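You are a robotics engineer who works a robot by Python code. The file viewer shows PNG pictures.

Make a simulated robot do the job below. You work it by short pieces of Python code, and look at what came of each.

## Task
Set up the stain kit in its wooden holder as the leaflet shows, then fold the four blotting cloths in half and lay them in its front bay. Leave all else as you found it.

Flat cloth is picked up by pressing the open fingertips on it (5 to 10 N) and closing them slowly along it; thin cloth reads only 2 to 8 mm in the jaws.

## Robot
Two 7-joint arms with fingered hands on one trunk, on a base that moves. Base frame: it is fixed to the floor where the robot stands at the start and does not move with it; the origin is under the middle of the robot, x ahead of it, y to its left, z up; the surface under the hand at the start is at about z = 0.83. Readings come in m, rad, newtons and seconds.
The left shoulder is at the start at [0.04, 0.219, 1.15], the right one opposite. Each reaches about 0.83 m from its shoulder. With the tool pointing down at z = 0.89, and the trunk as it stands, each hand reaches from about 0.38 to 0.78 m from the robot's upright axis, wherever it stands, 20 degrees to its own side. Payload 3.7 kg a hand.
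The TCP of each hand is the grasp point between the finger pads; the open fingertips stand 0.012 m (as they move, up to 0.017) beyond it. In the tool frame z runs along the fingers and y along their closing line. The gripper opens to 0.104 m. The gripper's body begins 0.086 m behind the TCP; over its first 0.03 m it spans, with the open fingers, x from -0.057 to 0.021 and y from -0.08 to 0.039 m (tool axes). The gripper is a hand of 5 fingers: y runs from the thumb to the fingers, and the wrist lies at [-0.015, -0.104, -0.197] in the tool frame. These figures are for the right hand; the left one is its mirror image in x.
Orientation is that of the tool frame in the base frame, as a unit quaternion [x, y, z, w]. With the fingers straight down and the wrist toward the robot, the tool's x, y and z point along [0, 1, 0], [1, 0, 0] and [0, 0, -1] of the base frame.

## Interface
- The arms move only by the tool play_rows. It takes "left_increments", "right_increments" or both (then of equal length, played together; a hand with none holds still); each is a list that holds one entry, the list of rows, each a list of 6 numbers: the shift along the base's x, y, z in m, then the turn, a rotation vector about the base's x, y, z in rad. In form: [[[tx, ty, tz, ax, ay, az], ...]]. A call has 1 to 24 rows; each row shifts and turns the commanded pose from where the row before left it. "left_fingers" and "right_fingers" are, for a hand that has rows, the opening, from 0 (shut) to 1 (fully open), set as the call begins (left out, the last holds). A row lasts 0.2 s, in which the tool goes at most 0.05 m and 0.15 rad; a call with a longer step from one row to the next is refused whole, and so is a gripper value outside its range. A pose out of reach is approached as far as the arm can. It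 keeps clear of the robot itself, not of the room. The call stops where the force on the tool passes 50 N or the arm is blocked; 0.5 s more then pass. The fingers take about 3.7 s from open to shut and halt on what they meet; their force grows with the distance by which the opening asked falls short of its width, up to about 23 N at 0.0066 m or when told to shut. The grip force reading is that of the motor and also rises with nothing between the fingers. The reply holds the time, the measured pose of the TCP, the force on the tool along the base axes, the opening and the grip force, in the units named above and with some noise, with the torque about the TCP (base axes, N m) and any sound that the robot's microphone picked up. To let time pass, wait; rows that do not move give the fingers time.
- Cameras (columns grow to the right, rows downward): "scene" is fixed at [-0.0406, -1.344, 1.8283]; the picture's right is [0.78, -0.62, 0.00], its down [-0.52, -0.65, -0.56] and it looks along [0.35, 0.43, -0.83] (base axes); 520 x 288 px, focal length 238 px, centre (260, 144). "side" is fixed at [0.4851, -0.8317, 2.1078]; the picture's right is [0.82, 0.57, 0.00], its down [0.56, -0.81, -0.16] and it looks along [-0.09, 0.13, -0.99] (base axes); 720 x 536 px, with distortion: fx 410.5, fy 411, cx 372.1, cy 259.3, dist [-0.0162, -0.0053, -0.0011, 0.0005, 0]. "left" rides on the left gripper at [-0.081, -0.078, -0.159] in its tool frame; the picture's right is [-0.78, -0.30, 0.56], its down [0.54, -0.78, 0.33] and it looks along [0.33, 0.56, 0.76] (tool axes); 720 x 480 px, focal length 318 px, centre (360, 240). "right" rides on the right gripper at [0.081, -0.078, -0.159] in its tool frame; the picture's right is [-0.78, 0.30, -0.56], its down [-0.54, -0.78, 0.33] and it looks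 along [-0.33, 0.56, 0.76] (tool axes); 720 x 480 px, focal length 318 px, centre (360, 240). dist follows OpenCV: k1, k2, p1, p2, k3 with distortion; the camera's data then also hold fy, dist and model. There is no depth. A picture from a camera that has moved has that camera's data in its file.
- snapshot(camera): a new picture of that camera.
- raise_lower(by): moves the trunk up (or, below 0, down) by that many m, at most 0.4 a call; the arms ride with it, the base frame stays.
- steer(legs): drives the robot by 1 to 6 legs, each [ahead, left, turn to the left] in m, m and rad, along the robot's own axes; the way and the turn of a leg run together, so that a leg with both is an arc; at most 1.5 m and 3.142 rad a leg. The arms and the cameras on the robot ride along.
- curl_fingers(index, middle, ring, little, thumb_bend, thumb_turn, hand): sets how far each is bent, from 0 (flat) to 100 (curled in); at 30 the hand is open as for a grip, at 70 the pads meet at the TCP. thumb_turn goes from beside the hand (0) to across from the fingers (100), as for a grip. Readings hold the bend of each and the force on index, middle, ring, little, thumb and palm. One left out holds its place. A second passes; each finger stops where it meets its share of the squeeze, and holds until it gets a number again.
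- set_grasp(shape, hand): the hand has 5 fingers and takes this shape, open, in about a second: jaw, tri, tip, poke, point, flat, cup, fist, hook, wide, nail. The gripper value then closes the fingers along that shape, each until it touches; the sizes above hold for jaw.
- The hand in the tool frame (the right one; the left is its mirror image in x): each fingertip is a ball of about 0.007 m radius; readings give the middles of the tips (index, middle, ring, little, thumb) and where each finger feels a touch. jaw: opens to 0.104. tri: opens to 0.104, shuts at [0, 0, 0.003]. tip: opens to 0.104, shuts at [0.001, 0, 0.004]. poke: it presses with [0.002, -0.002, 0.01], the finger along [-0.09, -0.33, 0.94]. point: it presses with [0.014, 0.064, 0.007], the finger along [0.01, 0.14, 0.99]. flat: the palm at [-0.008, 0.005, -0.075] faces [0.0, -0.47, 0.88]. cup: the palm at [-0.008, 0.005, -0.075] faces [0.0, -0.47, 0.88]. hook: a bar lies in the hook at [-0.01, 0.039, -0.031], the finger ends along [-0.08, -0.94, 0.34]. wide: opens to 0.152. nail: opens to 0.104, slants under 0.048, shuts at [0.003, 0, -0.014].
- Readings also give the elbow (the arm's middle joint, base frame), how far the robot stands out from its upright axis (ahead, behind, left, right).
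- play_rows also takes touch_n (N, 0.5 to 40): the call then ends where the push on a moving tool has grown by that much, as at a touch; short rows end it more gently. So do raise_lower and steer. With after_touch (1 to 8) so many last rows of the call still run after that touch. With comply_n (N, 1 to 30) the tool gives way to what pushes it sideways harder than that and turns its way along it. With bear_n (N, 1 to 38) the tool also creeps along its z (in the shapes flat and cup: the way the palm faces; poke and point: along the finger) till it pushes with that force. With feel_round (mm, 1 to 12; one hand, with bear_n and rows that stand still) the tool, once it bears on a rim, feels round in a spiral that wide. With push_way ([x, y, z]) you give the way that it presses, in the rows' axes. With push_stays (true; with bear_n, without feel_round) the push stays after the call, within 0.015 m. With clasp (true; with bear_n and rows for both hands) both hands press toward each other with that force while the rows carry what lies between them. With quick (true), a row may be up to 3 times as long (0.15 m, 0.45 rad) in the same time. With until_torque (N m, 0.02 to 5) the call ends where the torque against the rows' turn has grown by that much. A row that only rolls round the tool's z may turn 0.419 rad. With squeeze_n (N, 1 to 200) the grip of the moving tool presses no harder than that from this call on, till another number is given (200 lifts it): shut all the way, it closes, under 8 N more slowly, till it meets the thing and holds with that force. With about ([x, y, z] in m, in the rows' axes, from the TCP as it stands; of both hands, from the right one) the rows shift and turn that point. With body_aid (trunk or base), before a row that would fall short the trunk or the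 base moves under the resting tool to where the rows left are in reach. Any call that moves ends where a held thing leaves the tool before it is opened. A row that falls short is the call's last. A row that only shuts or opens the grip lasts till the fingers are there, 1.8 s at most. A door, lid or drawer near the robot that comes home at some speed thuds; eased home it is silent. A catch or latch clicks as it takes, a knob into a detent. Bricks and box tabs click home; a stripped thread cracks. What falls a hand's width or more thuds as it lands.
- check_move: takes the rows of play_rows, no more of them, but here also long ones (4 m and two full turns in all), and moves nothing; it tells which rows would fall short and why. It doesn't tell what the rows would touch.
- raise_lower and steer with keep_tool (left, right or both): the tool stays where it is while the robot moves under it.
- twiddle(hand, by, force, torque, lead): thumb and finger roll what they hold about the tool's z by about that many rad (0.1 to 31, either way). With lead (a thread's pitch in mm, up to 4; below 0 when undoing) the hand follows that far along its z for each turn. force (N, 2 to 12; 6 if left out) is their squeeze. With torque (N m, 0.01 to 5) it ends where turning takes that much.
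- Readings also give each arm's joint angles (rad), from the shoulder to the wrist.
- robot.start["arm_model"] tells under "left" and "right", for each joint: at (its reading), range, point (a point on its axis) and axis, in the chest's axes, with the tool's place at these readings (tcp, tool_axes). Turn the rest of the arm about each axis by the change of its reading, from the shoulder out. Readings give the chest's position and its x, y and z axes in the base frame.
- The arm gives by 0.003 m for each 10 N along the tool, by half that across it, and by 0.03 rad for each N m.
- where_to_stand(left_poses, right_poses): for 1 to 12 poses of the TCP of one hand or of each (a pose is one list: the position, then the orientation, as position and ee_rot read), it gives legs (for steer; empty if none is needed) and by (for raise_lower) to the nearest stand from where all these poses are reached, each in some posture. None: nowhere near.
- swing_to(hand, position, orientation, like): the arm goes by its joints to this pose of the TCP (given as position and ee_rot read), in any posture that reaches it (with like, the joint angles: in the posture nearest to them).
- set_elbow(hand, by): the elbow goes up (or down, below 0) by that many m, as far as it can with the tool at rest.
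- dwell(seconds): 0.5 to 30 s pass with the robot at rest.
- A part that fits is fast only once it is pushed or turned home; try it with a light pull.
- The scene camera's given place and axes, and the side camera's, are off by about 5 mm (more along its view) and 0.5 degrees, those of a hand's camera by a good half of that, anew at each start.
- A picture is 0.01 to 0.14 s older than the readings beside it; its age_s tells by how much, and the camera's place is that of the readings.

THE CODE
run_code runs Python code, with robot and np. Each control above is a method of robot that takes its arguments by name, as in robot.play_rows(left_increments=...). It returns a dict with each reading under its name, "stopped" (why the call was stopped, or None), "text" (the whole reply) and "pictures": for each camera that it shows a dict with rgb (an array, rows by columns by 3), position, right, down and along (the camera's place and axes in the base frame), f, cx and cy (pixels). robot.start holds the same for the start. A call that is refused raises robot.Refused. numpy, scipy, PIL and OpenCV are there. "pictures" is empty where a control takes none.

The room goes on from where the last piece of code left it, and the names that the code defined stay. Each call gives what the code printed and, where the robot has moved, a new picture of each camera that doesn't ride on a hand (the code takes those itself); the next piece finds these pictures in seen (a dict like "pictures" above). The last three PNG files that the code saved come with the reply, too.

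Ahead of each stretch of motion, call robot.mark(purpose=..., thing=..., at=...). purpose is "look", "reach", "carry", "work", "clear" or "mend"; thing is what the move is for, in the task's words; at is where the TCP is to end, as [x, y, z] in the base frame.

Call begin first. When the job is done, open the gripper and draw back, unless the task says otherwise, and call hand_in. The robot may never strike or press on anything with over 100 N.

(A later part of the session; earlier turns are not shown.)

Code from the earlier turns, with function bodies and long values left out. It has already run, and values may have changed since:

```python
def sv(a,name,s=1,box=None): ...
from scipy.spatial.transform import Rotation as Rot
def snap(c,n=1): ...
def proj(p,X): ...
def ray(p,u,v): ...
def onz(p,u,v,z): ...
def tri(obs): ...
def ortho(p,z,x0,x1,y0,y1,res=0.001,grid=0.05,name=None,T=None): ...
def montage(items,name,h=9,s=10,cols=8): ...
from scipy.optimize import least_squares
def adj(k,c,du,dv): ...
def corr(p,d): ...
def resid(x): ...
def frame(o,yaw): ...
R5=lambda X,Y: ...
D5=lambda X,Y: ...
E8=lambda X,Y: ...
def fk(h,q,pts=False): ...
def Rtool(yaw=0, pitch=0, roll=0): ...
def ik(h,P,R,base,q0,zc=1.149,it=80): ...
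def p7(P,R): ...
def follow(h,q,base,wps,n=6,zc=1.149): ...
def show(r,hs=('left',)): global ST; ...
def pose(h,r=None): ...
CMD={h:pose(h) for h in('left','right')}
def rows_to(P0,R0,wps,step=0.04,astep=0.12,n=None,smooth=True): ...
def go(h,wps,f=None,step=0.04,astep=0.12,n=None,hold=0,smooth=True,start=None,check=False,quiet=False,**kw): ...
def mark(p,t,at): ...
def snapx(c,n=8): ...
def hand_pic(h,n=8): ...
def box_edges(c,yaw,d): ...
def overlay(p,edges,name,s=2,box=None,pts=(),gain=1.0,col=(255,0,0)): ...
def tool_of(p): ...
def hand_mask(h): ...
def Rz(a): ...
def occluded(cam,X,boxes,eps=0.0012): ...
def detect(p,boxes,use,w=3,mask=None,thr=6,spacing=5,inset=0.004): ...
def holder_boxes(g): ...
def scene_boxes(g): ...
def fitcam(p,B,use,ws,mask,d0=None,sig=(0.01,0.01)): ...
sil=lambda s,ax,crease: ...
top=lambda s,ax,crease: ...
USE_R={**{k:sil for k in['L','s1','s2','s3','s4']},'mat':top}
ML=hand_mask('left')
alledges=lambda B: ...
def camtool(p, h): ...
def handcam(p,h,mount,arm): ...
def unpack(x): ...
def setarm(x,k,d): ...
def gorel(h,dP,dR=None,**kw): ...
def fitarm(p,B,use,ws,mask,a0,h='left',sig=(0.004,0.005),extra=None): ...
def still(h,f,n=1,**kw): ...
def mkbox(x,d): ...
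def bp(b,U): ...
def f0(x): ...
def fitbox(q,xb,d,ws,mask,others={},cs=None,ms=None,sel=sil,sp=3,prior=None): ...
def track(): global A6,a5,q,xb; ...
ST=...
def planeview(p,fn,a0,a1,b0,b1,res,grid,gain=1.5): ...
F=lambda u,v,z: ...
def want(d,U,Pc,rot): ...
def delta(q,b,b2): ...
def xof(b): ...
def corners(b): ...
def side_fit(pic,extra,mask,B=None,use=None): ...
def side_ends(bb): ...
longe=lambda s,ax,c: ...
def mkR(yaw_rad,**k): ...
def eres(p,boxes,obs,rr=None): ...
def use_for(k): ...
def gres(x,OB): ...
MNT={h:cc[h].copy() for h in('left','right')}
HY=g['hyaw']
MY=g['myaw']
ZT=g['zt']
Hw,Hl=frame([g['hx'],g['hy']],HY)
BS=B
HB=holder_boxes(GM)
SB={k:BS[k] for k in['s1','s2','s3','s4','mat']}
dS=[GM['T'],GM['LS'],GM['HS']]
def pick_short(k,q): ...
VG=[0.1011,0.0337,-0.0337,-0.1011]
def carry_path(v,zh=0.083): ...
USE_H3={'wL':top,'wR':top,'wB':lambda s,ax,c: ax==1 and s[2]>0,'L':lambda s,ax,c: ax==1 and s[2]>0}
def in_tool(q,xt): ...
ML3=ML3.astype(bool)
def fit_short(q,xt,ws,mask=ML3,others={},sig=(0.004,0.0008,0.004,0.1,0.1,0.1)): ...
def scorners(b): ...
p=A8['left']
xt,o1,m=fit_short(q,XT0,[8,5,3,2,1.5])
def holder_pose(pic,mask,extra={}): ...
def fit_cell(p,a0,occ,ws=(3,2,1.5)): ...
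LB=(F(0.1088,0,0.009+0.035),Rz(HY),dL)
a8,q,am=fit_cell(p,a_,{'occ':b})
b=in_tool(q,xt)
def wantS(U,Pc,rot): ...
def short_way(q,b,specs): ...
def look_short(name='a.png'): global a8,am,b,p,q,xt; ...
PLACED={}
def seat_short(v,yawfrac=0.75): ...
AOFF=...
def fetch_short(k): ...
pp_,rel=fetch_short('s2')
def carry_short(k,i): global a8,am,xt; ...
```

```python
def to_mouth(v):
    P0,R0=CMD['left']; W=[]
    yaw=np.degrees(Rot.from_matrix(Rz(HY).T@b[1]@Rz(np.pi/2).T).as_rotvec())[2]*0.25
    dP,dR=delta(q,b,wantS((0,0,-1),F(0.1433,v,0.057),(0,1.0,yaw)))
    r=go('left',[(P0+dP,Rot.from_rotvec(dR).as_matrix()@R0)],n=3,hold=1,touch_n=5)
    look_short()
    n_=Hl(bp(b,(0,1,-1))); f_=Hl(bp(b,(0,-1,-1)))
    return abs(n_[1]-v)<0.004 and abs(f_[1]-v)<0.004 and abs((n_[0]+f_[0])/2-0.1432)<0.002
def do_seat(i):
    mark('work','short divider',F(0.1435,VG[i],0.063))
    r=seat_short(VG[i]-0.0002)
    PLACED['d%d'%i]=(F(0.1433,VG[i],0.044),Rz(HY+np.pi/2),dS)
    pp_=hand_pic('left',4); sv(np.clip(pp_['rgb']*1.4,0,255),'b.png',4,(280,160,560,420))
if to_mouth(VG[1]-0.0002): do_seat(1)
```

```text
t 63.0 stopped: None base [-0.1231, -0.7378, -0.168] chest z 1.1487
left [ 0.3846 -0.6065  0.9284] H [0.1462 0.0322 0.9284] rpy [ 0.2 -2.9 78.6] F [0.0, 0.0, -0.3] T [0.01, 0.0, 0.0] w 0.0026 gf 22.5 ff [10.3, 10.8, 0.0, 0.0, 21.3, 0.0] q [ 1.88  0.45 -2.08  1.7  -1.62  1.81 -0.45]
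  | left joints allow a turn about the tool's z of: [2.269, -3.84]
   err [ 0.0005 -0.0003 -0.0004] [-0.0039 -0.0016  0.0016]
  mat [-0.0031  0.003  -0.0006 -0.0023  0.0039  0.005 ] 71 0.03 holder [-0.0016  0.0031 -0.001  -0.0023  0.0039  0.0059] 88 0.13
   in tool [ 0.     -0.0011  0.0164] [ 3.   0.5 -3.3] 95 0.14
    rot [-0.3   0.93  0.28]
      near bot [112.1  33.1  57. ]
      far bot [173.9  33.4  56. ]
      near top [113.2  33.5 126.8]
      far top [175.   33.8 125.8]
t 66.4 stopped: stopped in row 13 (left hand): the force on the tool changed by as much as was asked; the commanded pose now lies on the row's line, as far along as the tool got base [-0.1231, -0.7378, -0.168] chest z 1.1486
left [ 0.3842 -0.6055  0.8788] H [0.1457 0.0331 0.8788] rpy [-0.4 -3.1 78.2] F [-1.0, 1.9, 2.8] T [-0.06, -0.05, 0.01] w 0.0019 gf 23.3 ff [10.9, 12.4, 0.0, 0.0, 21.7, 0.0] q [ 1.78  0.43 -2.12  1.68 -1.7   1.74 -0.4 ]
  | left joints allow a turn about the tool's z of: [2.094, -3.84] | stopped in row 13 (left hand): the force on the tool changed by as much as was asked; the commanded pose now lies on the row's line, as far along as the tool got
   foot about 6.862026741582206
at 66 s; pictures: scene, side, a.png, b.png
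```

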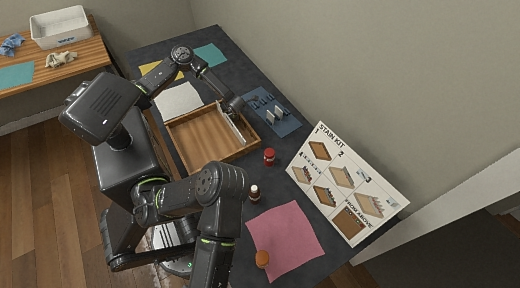

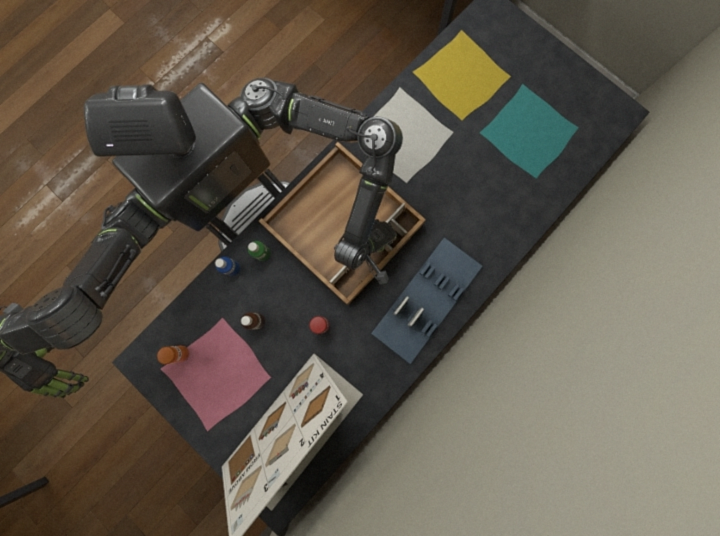

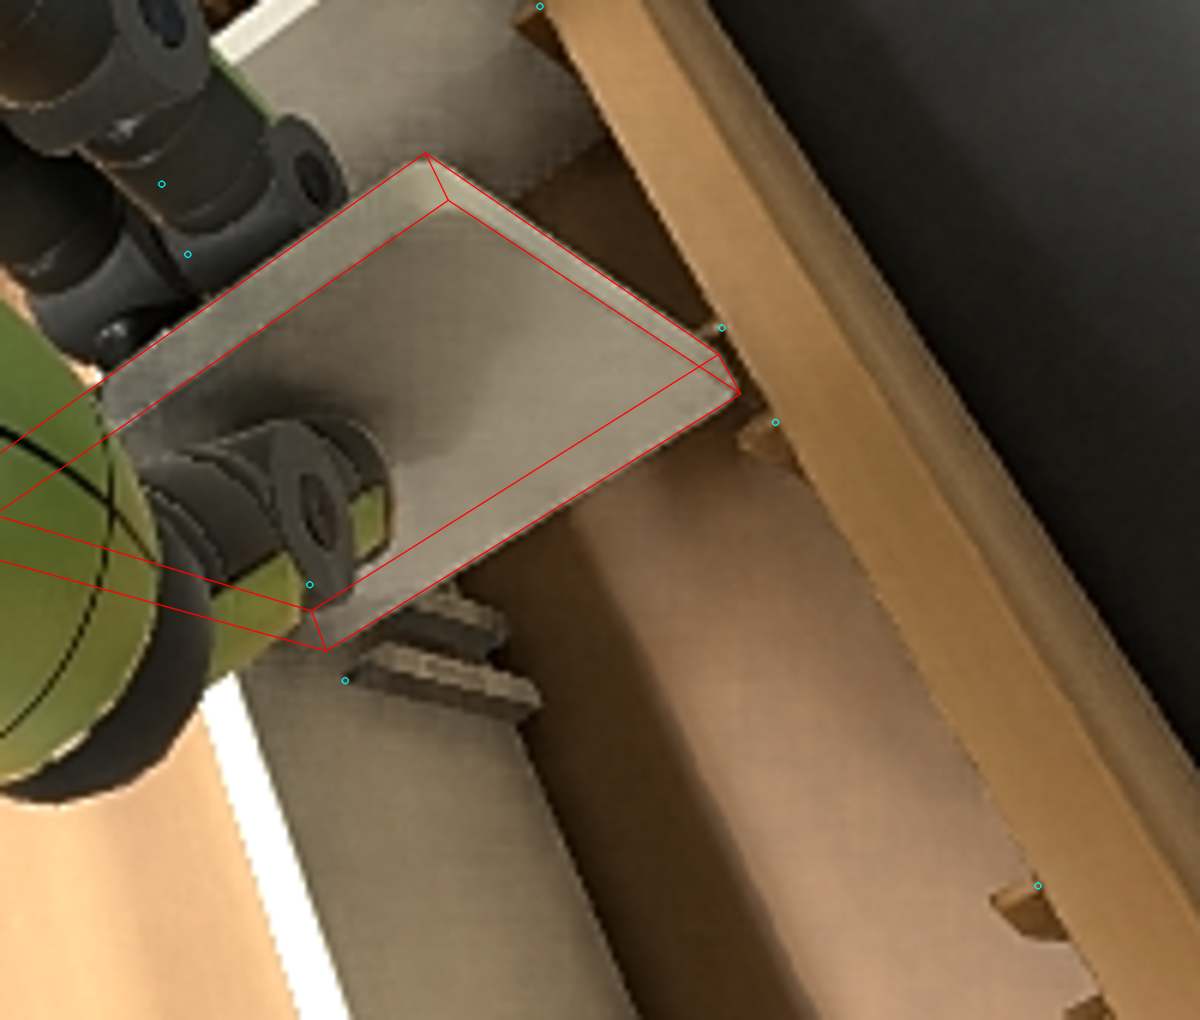

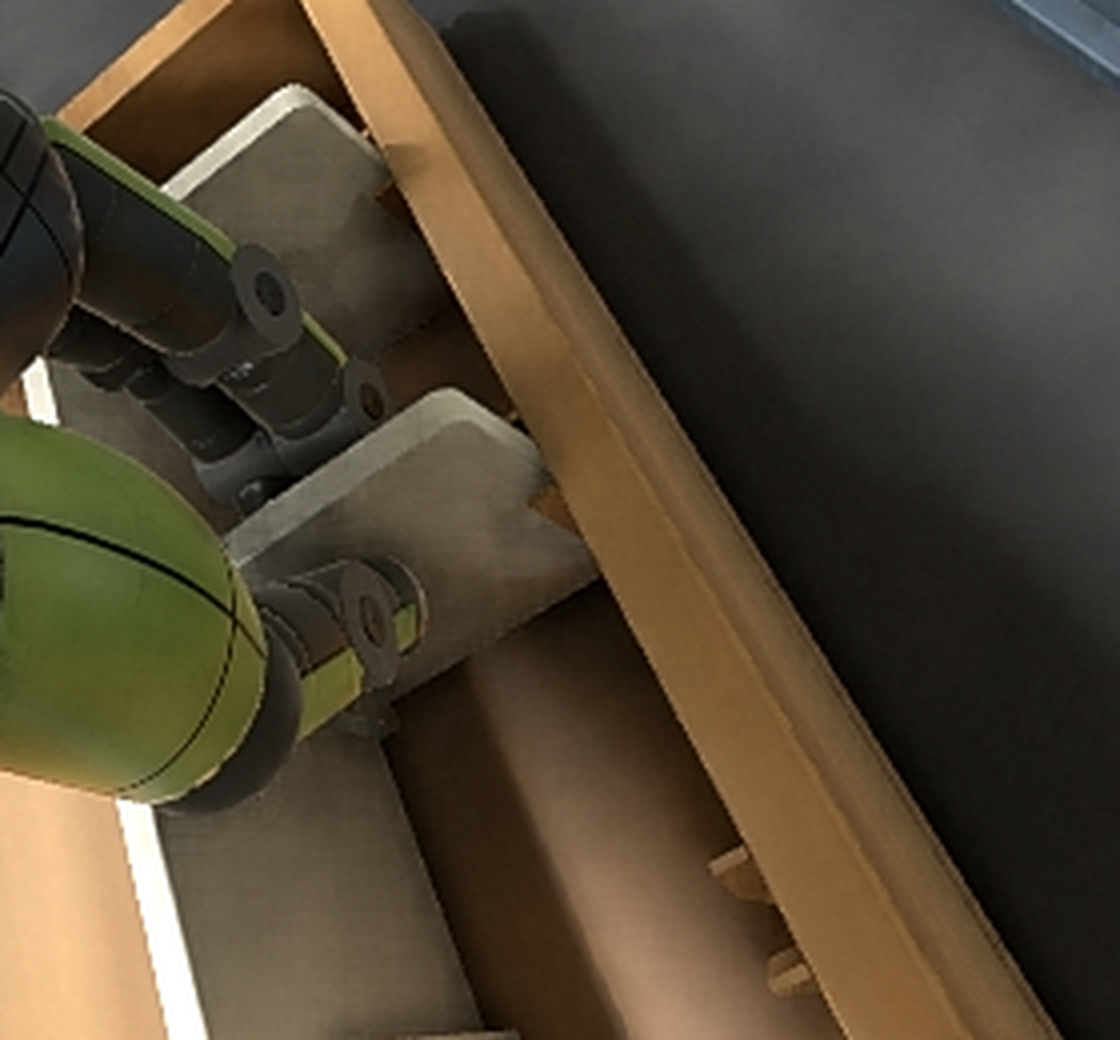

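```python
pp_,rel=fetch_short('s3')
assert abs(rel[0])<0.003 and abs(rel[1])<0.003
r=still('left',0); print(r['left_fingertips'])
carry_short('s3',2)
look_short()
```

```text
t 67.5 stopped: None base [-0.1231, -0.7379, -0.168] chest z 1.1487
left [ 0.3843 -0.6064  0.8833] H [0.1459 0.0322 0.8833] rpy [-0.4 -3.  78.1] F [0.1, 0.1, -0.3] T [0.0, 0.01, 0.0] w 0.0252 gf 0.1 ff [0.0, 0.1, 0.0, 0.0, 0.0, 0.0] q [ 1.79  0.43 -2.12  1.69 -1.7   1.74 -0.4 ]
  | left joints allow a turn about the tool's z of: [2.094, -3.84]
   err [ 0.0001 -0.0009 -0.0005] [-0.002   0.0003 -0.002 ]
t 71.0 stopped: None base [-0.1231, -0.7378, -0.168] chest z 1.1479
left [ 0.535  -0.7304  0.8782] H [ 0.3124 -0.0696  0.8782] rpy [-0.   0.2 -2.8] F [0.2, -0.1, 0.2] T [0.01, 0.04, 0.0] w 0.0263 gf 0.1 ff [0.1, 0.0, 0.0, 0.0, 0.0, 0.1] q [ 1.7   0.36 -2.05  1.29 -1.99  0.92 -1.83]
  | left joints allow a turn about the tool's z of: [0.698, -1.222]
   err [-0.0001 -0.0002 -0.0004] [0.0001 0.0028 0.0009]
  arm [-0.0026  0.0021 -0.0005 -0.0015  0.0045  0.0057] 100 0.05 rel [0.001  0.0017 0.0169]
t 72.3 stopped: None base [-0.1231, -0.7378, -0.168] chest z 1.1479
left [ 0.5352 -0.7307  0.878 ] H [ 0.3126 -0.0698  0.878 ] rpy [-0.   0.2 -2.8] F [-0.3, -0.1, 0.0] T [-0.01, 0.0, 0.0] w 0.0004 gf 22.6 ff [6.7, 6.2, 0.0, 0.0, 13.2, 0.0] q [ 1.7   0.36 -2.05  1.28 -1.99  0.92 -1.83]
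  | left joints allow a turn about the tool's z of: [0.698, -1.222]
[[-0.0091, 0.0085, 0.0037], [0.009, 0.009, 0.0047], [0.0248, -0.0068, -0.0562], [0.0366, -0.0088, -0.0633], [0.0002, -0.007, 0.0027]]
t 75.6 stopped: None base [-0.1231, -0.7378, -0.168] chest z 1.1477
left [ 0.3804 -0.6747  0.9374] H [ 0.1515 -0.0359  0.9374] rpy [-0.3 -1.1 82.2] F [0.1, -0.3, -0.2] T [0.03, 0.02, 0.01] w 0.0004 gf 23.3 ff [11.6, 10.3, 0.0, 0.1, 21.8, 0.0] q [ 1.9   0.25 -2.08  1.54 -1.47  1.8  -0.37]
  | left joints allow a turn about the tool's z of: [2.269, -3.665]
   err [-0.0006 -0.0012 -0.0003] [-0.0023 -0.0045  0.0036]
[[-0.0067, 0.0098, 0.0045], [0.0105, 0.0094, 0.0043], [0.0245, -0.0039, -0.0652], [0.0377, -0.006, -0.0706], [0.0013, -0.006, 0.0027]]
  mat [-0.0019  0.0037 -0.     -0.0013  0.0036  0.0058] 70 0.04 holder [-0.0004  0.0038 -0.0004 -0.0013  0.0036  0.0068] 118 0.15
   in tool [-0.     -0.0002  0.0186] [ 0.   3.8 -2.3] 88 0.28
    rot [0.84 3.79 2.96]
      near bot [117.1 -34.6  65.9]
      far bot [178.7 -31.4  61.8]
      near top [121.8 -35.5 135.6]
      far top [183.3 -32.3 131.5]
at 76 s; pictures: scene, side, a.png
```

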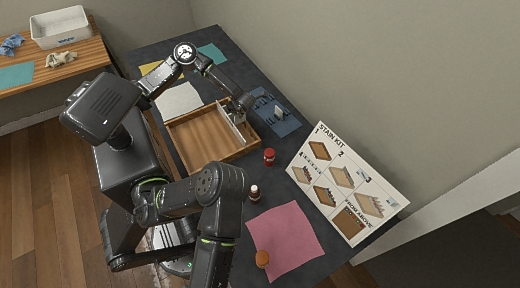

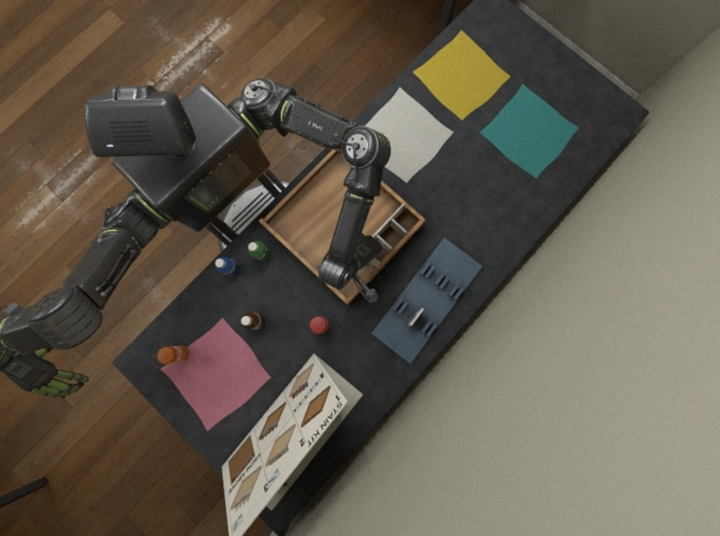

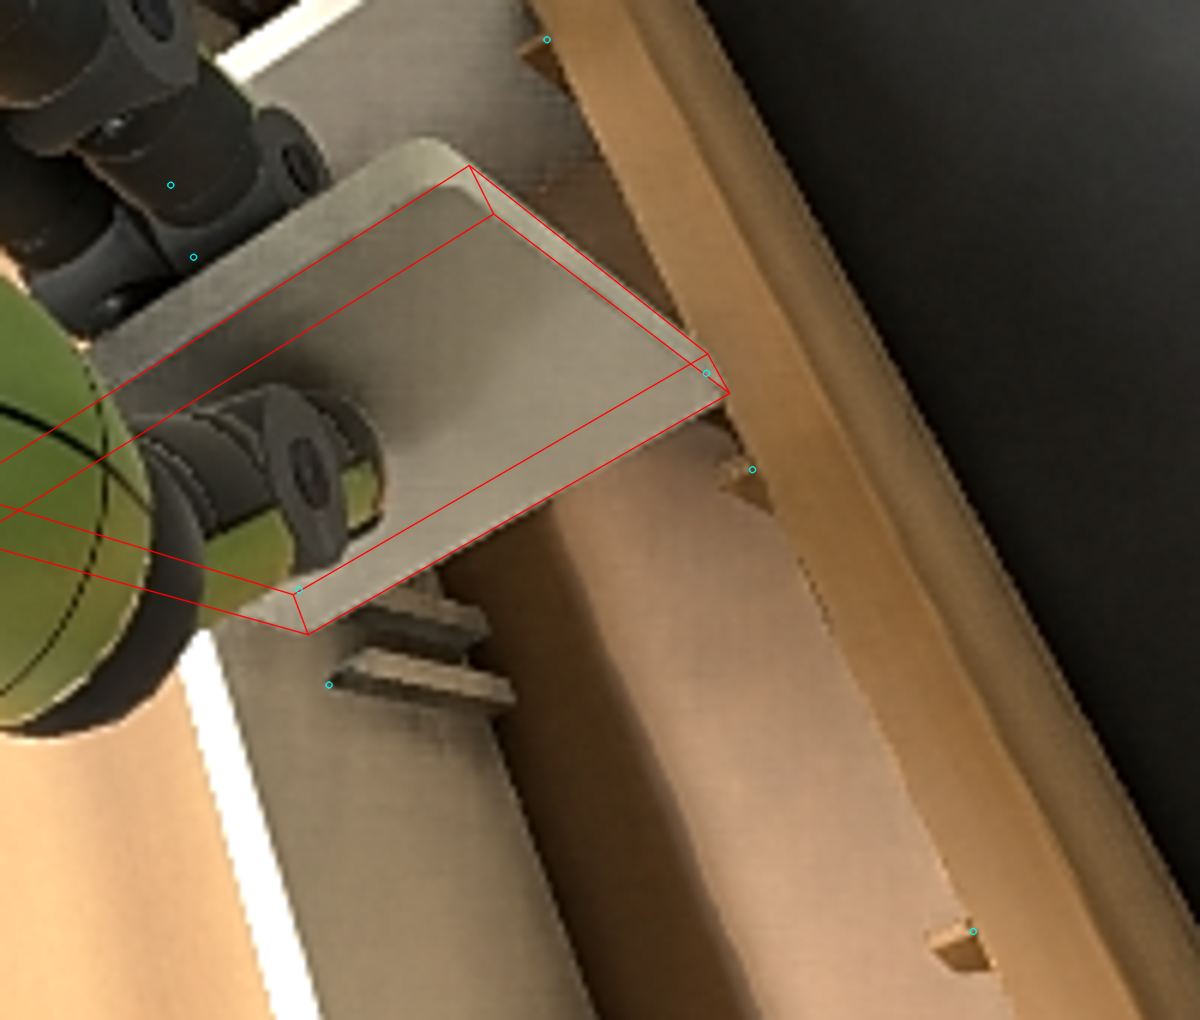

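```python
def grip_pt():
    t=np.array(ST['left_fingertips']); return np.array([0,((t[0,1]+t[1,1])/2+t[4,1])/2+0.0003,0.003])
def fit_short(q,xt,ws,mask=ML3,others={},sig=(0.004,0.0008,0.004,0.1,0.1,0.1)):
    gp=grip_pt(); best=None
    for dy in(0,0.0015):
        x=np.array(xt,float); x[1]=gp[1]-0.0005+dy
        for w in ws:
            o1=detect(q,{**others,'X':in_tool(q,x)},{'X':sil},w,mask,spacing=2,thr=5,inset=0.0035)
            def f(x):
                b=in_tool(q,x); grip=(q['P']+q['R']@gp-b[0])@b[1]
                return np.r_[eres(q,{'X':b},o1)/0.3,(grip-[0,0,0.016])/np.array(sig)[[1,0,2]],x[3:]/sig[3:]]
            s=least_squares(f,x,loss='soft_l1',x_scale=0.01); x=s.x
        sc=np.sum(abs(s.fun[:len(o1)])<0.7)
        if best is None or sc>best[0]: best=(sc,x,o1,np.median(abs(s.fun)))
    return best[1:]
xt=np.array([0,0.001,0.017,0.04,0.02,-0.02]); look_short()
```

```text
mat [-0.0024  0.0033  0.0018 -0.0057  0.0031  0.0051] 75 0.04 holder [ 0.0002 -0.0124  0.0134 -0.0056  0.0031  0.0072] 109 0.22
   in tool [0.0003 0.0013 0.0159] [ 4.3  2.  -1.5] 70 0.13
    rot [-3.63  1.91  2.15]
      near bot [120.7 -51.3  81.6]
      far bot [182.5 -49.1  79.4]
      near top [123.  -46.9 151.2]
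      far top [184.7 -44.6 149.1]
at 76 s; pictures: a.png
```

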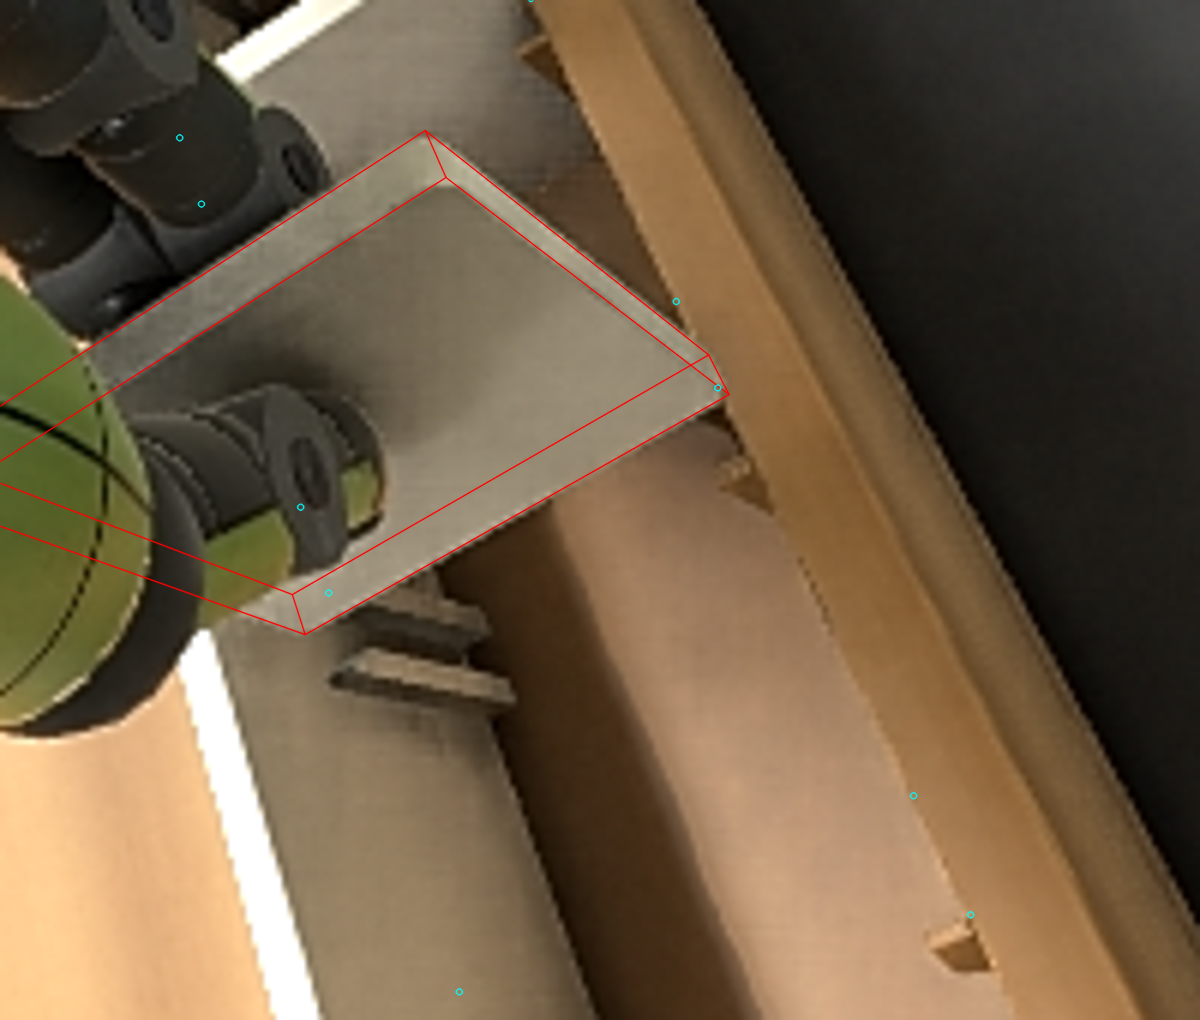

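```python
def rob(r): r=np.asarray(r,float); return np.sign(r)*np.sqrt(np.log1p(r*r)+1e-16)
def fitarm(p,B,use,ws,mask,a0,h='left',sig=(0.004,0.005),extra=None):
    a=np.array(a0,float); pr=a.copy()
    for w in ws:
        ob=detect(handcam(p,h,MNT[h],a),{**B,**(extra or {})},use,w,mask)
        s=least_squares(lambda x:np.r_[rob(eres(handcam(p,h,MNT[h],x),B,ob)/max(0.4,w/3)),(x-pr)[:3]/sig[0],(x-pr)[3:]/sig[1]],a,x_scale=0.01); a=s.x
    q=handcam(p,h,MNT[h],a)
    return a,q,ob,eres(q,B,ob)
def fit_cell(p,a0,occ,ws=(3,2,1.5)):
    am,qm,ob,e=fitarm(p,{**HB,**SB,'L':LB},{'mat':top},[3,2,1.5],ML3,a0,extra=occ,sig=(0.002,0.0015))
    pr=am+[0.0015,0,0,0,0,0.0005]; a=pr.copy(); Bx={**HB,'L':LB}
    for w in ws:
        ob2=detect(handcam(p,'left',MNT['left'],a),{**Bx,**occ},USE_H3,w,ML3)
        s=least_squares(lambda x:np.r_[rob(eres(handcam(p,'left',MNT['left'],x),Bx,ob2)/0.5),(x-pr)/[0.001,0.0005,0.0002,0.0002,0.0002,0.0005]],a,x_scale=0.01); a=s.x
    qq=handcam(p,'left',MNT['left'],a)
    print('  mat',am,len(ob),round(np.median(abs(e)),2) if len(e) else None,'holder',a,len(ob2),round(np.median(abs(eres(qq,Bx,ob2))),2))
    return a,qq,am
am=np.array([-0.0019,0.0037,0,-0.0013,0.0036,0.0058]); a8=am.copy(); look_short()
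```

```text
mat [-0.0019  0.0037 -0.     -0.0012  0.0036  0.0058] 70 0.03 holder [-0.0004  0.0035 -0.0002 -0.0012  0.0036  0.0066] 118 0.14
   in tool [0.0003 0.0013 0.0159] [ 4.3  2.  -1.5] 70 0.14
    rot [-3.38  1.97  2.11]
      near bot [117.9 -35.4  67.9]
      far bot [179.6 -33.2  65.8]
      near top [120.2 -31.3 137.6]
      far top [181.9 -29.1 135.4]
at 76 s; pictures: a.png
```

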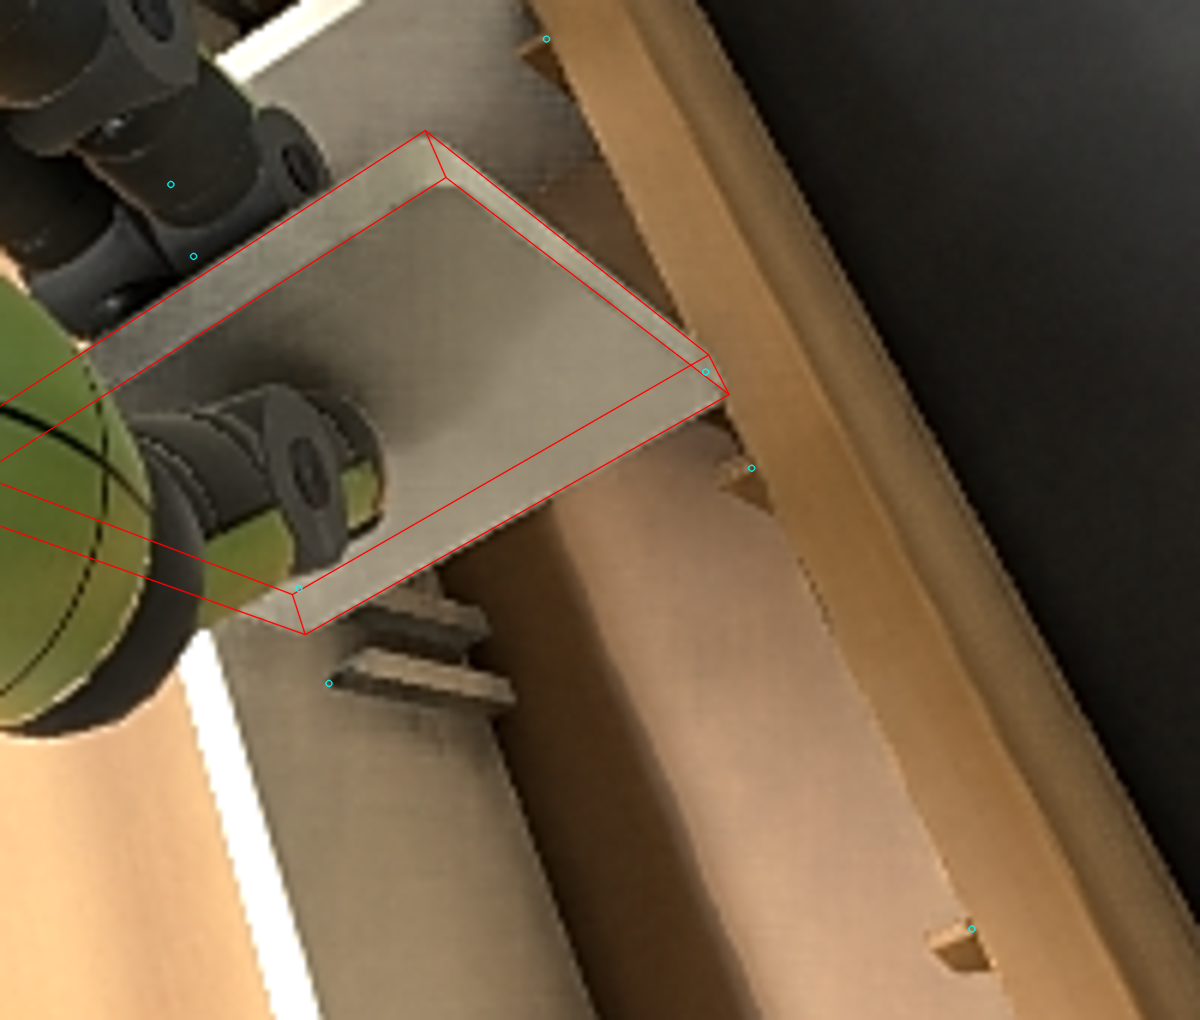

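```python
if to_mouth(VG[2]-0.0002): do_seat(2)
```

```text
t 76.6 stopped: None base [-0.1231, -0.7378, -0.168] chest z 1.1477
left [ 0.3743 -0.6762  0.9274] H [ 0.1457 -0.0383  0.9274] rpy [-1.2 -4.6 80.6] F [-0.1, 0.4, -0.5] T [-0.03, -0.02, -0.02] w 0.0 gf 22.9 ff [12.0, 11.9, 0.0, 0.0, 23.8, 0.0] q [ 1.88  0.21 -2.1   1.57 -1.5   1.81 -0.34]
  | left joints allow a turn about the tool's z of: [2.269, -3.665]
   err [-0.0001 -0.001  -0.0004] [-0.     -0.0058  0.0032]
  mat [-0.0019  0.0041 -0.0001 -0.0011  0.0037  0.0061] 77 0.04 holder [-0.0004  0.0039 -0.0003 -0.0011  0.0037  0.0069] 114 0.13
   in tool [-0.0006 -0.0001  0.0143] [3.4 0.7 4.1] 77 0.16
    rot [ 1.12 -0.06 -5.15]
      near bot [114.6 -31.2  58.4]
      far bot [176.1 -36.8  58.5]
      near top [114.4 -32.6 128.3]
      far top [176.  -38.1 128.3]
at 77 s; pictures: scene, side, a.png
```

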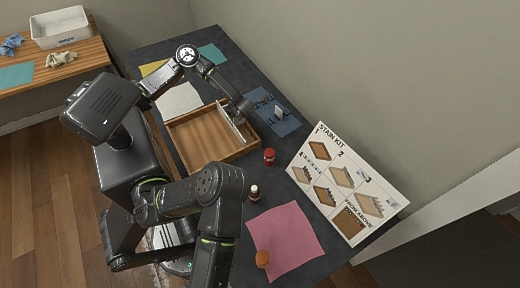

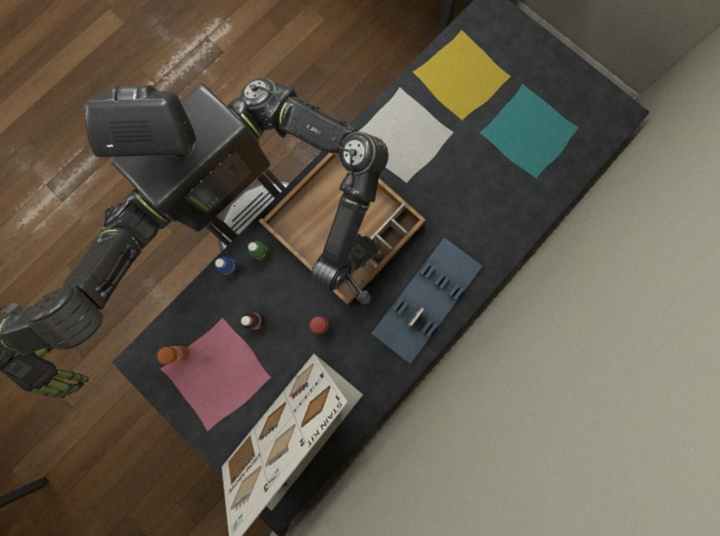

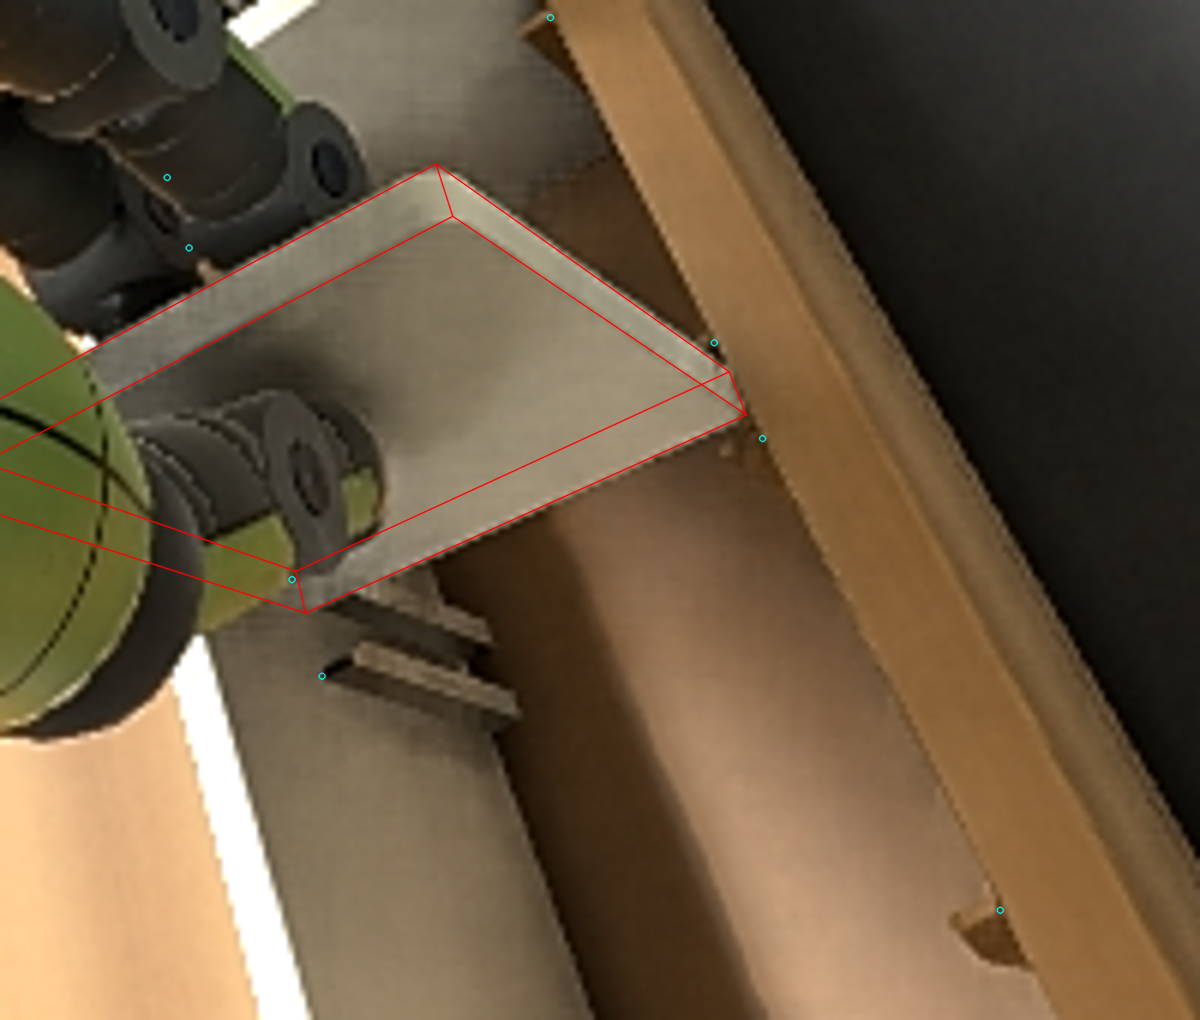

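```python
if to_mouth(VG[2]-0.0002): do_seat(2)
```

```text
t 77.5 stopped: None base [-0.1231, -0.7378, -0.168] chest z 1.1477
left [ 0.3735 -0.675   0.9255] H [ 0.1447 -0.0372  0.9255] rpy [-0.2 -3.5 84.3] F [0.8, 0.0, -0.1] T [0.0, 0.03, 0.03] w 0.0004 gf 23.1 ff [13.4, 9.2, 0.0, 0.0, 22.4, 0.0] q [ 1.87  0.22 -2.09  1.53 -1.46  1.82 -0.32]
  | left joints allow a turn about the tool's z of: [2.443, -3.665]
   err [-0.     -0.0009 -0.0009] [-0.0008 -0.0059  0.0005]
  mat [-0.0019  0.0033  0.0009 -0.0008  0.0033  0.0048] 65 0.05 holder [-0.0001  0.0029  0.0006 -0.0009  0.0033  0.0054] 106 0.13
   in tool [ 0.0002 -0.      0.0134] [ 2.1  1.9 -5.7] 68 0.12
    rot [1.21 1.9  8.32]
      near bot [112.  -38.5  59.1]
      far bot [173.1 -29.6  57.1]
      near top [114.4 -39.8 128.9]
      far top [175.5 -30.9 126.9]
at 78 s; pictures: scene, side, a.png
```

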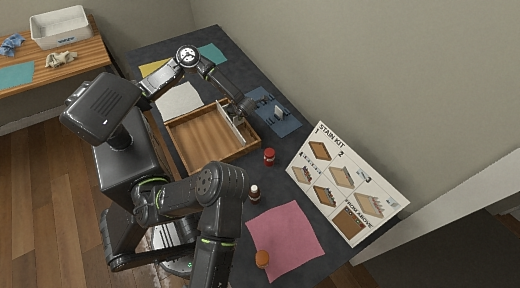

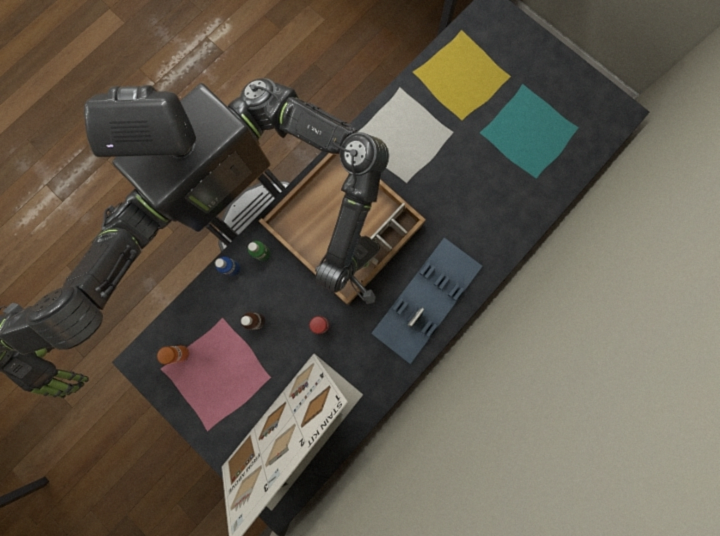

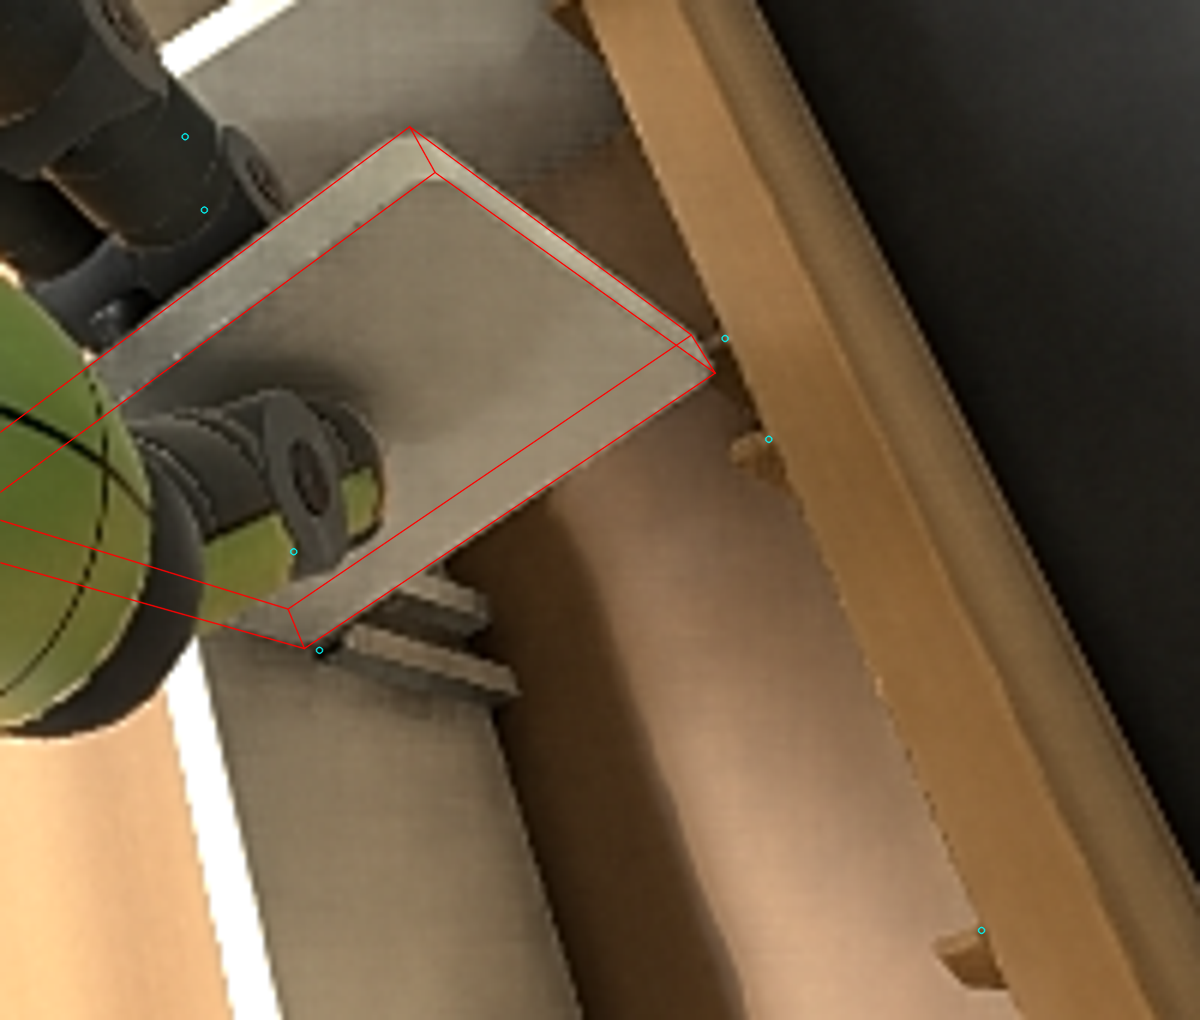

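```python
print(ST['left_fingertips'])
for i in range(3):
    r=robot.dwell(seconds=0.5+0.07*i); ST=r; t=r['left_fingertips']; print(r['time'],t[0],t[1],t[4],r['left_finger forces'],r['left_wrist_force']); look_short()
```

```text
[[-0.0032, 0.0075, 0.0037], [0.0114, 0.0071, 0.0026], [0.0245, -0.0039, -0.0652], [0.0377, -0.006, -0.0706], [0.0011, -0.0077, 0.0033]]
78.0 [-0.0056, 0.0082, 0.0041] [0.01, 0.0077, 0.003] [0.0011, -0.0077, 0.0033] [12.1, 10.9, 0.1, 0.1, 23.0, 0.0] [0.0, 0.4, -0.2]
  mat [-0.002   0.0033  0.0006 -0.001   0.0033  0.0057] 64 0.04 holder [-0.0002  0.0032  0.0002 -0.001   0.0033  0.0066] 121 0.15
   in tool [-0.0016  0.      0.0141] [2.3 0.5 1.6] 76 0.32
    rot [1.02 0.66 1.07]
      near bot [113.8 -34.1  57.3]
      far bot [175.6 -33.   56.6]
      near top [114.6 -35.4 127.1]
      far top [176.4 -34.2 126.4]
78.8 [-0.0085, 0.0063, 0.0029] [0.008, 0.0103, 0.0041] [0.0039, -0.007, 0.0025] [8.9, 12.3, 0.0, 0.0, 21.0, 0.0] [0.6, 0.1, -0.2]
  mat [-0.002   0.0033  0.0005 -0.0011  0.0033  0.0059] 65 0.04 holder [-0.0004  0.0031  0.0004 -0.0011  0.0033  0.0063] 105 0.13
   in tool [-0.009  -0.0008  0.0188] [ 1.2 13.9  8.3] 50 0.26
    rot [ 1.71 14.27 -5.31]
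      near bot [114.1 -30.3  61. ]
      far bot [173.7 -35.7  45.7]
      near top [131.2 -33.1 128.7]
      far top [190.8 -38.6 113.4]
79.3 [-0.009, 0.0058, 0.0024] [0.0094, 0.0101, 0.0034] [0.0039, -0.007, 0.0025] [9.6, 12.3, 0.0, 0.0, 21.8, 0.1] [0.3, 0.2, -0.3]
  mat [-0.002   0.0033  0.0007 -0.0011  0.0033  0.0059] 65 0.04 holder [-0.0003  0.0031  0.0005 -0.0012  0.0033  0.0063] 101 0.14
   in tool [-0.0086 -0.0008  0.0177] [ 1.7 13.9  8.4] 71 0.33
    rot [ 1.3  14.23 -5.44]
      near bot [113.8 -30.6  62.2]
      far bot [173.4 -36.2  47. ]
      near top [130.9 -33.  129.9]
      far top [190.5 -38.6 114.7]
at 79 s; pictures: scene, side, a.png
```

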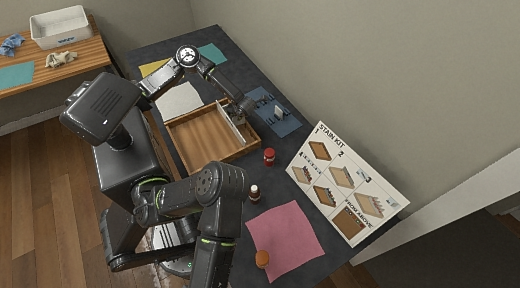

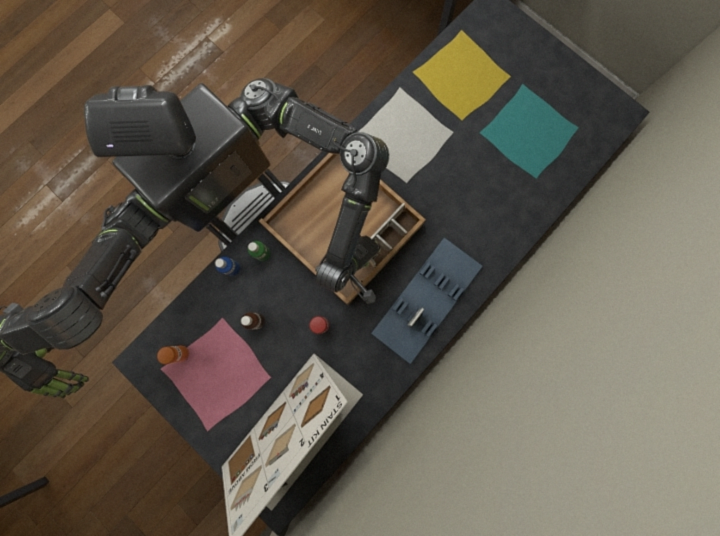

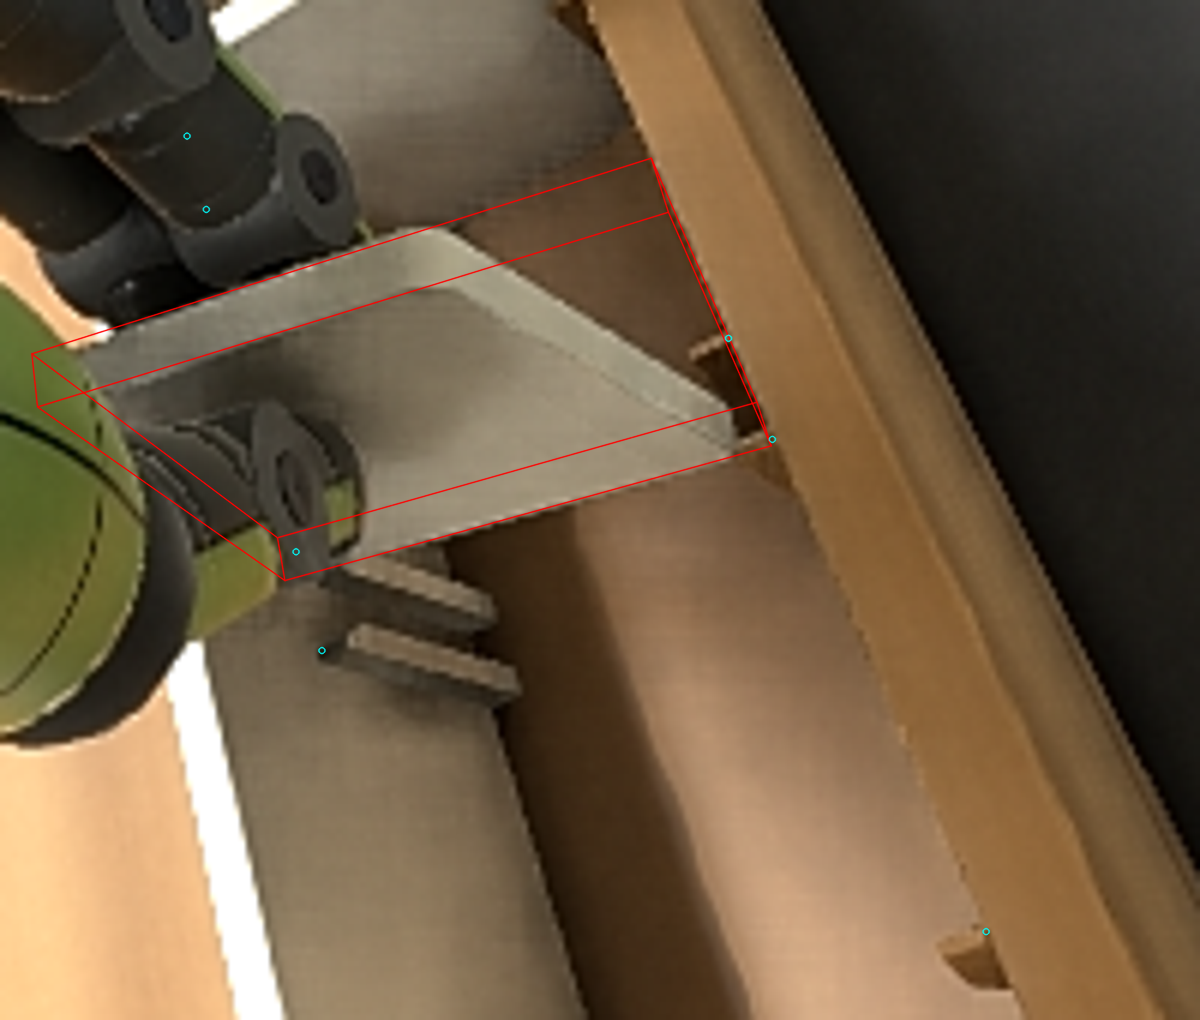

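```python
def xt_init():
    t=np.array(ST['left_fingertips']); yaw=np.arctan2(t[1,1]-t[0,1],t[1,0]-t[0,0])
    return np.array([0,0,0.016,0.04,0.02,yaw])
def fit_short(q,xt,ws,mask=ML3,others={},sig=(0.003,0.0008,0.003,0.1,0.07,0.2)):
    gp=grip_pt(); best=None; x0=xt_init()
    for xs,dy,dyaw in[(xt,0,0),(x0,0,0),(x0,0.0015,0),(x0,0,0.05),(x0,0,-0.05),(x0,-0.001,0)]:
        x=np.array(xs,float); x[1]=gp[1]-0.0005+dy; x[5]+=dyaw
        for w in ws:
            o1=detect(q,{**others,'X':in_tool(q,x)},{'X':sil},w,mask,spacing=2,thr=5,inset=0.0035)
            def f(x):
                b=in_tool(q,x); grip=(q['P']+q['R']@gp-b[0])@b[1]
                return np.r_[rob(eres(q,{'X':b},o1)/max(0.3,w/4)),(grip-[0,0,0.014])/np.array(sig)[[1,0,2]],x[3:]/sig[3:]]
            s=least_squares(f,x,x_scale=0.01); x=s.x
        sc=np.sum(abs(s.fun[:len(o1)])<0.7)-np.sum(s.fun[len(o1):]**2)
        if best is None or sc>best[0]: best=(sc,x,o1,np.median(abs(s.fun)))
    return best[1:]
r=still('left',0,n=4,squeeze_n=9); print(r['left_fingertips'])
xt=xt_init(); look_short()
r=robot.dwell(seconds=0.8); ST=r; t=r['left_fingertips']; print(r['time'],t[0],t[1],t[4],r['left_finger forces'],r['left_wrist_force']); look_short()
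```

```text
t 80.6 stopped: None base [-0.1231, -0.7378, -0.168] chest z 1.1477
left [ 0.3733 -0.675   0.9256] H [ 0.1445 -0.0372  0.9256] rpy [-0.2 -3.5 84.2] F [0.1, 0.4, -0.3] T [-0.05, 0.0, 0.0] w 0.0 gf 9.3 ff [5.4, 4.3, 0.0, 0.0, 9.7, 0.0] q [ 1.87  0.22 -2.09  1.53 -1.46  1.82 -0.32]
  | left joints allow a turn about the tool's z of: [2.443, -3.665]
[[-0.0098, 0.0077, 0.0035], [0.0086, 0.0093, 0.0035], [0.0245, -0.0039, -0.0652], [0.0377, -0.006, -0.0706], [-0.0006, -0.0079, 0.0027]]
  mat [-0.002   0.0034  0.0006 -0.0012  0.0034  0.0059] 65 0.04 holder [-0.0003  0.0033  0.0003 -0.0011  0.0034  0.0067] 122 0.16
   in tool [-0.0003  0.0006  0.0156] [0.9 2.1 1. ] 81 0.09
    rot [2.37 2.29 1.66]
      near bot [111.4 -33.   56.7]
      far bot [173.1 -31.2  54.3]
      near top [114.3 -35.8 126.5]
      far top [176.  -34.  124.1]
81.4 [-0.0098, 0.0077, 0.0035] [0.0085, 0.0091, 0.0049] [-0.0006, -0.0079, 0.0027] [5.2, 4.3, 0.1, 0.0, 9.4, 0.1] [0.1, 0.3, -0.2]
  mat [-0.002   0.0033  0.0006 -0.0012  0.0034  0.0059] 65 0.03 holder [-0.0003  0.0033  0.0002 -0.0012  0.0034  0.0066] 122 0.16
   in tool [-0.0005  0.0006  0.0155] [0.9 2.  0.7] 80 0.11
    rot [2.35 2.25 2.01]
      near bot [111.7 -33.2  56.8]
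      far bot [173.4 -30.9  54.4]
      near top [114.5 -36.  126.6]
      far top [176.2 -33.8 124.2]
at 81 s; pictures: scene, side, a.png
```

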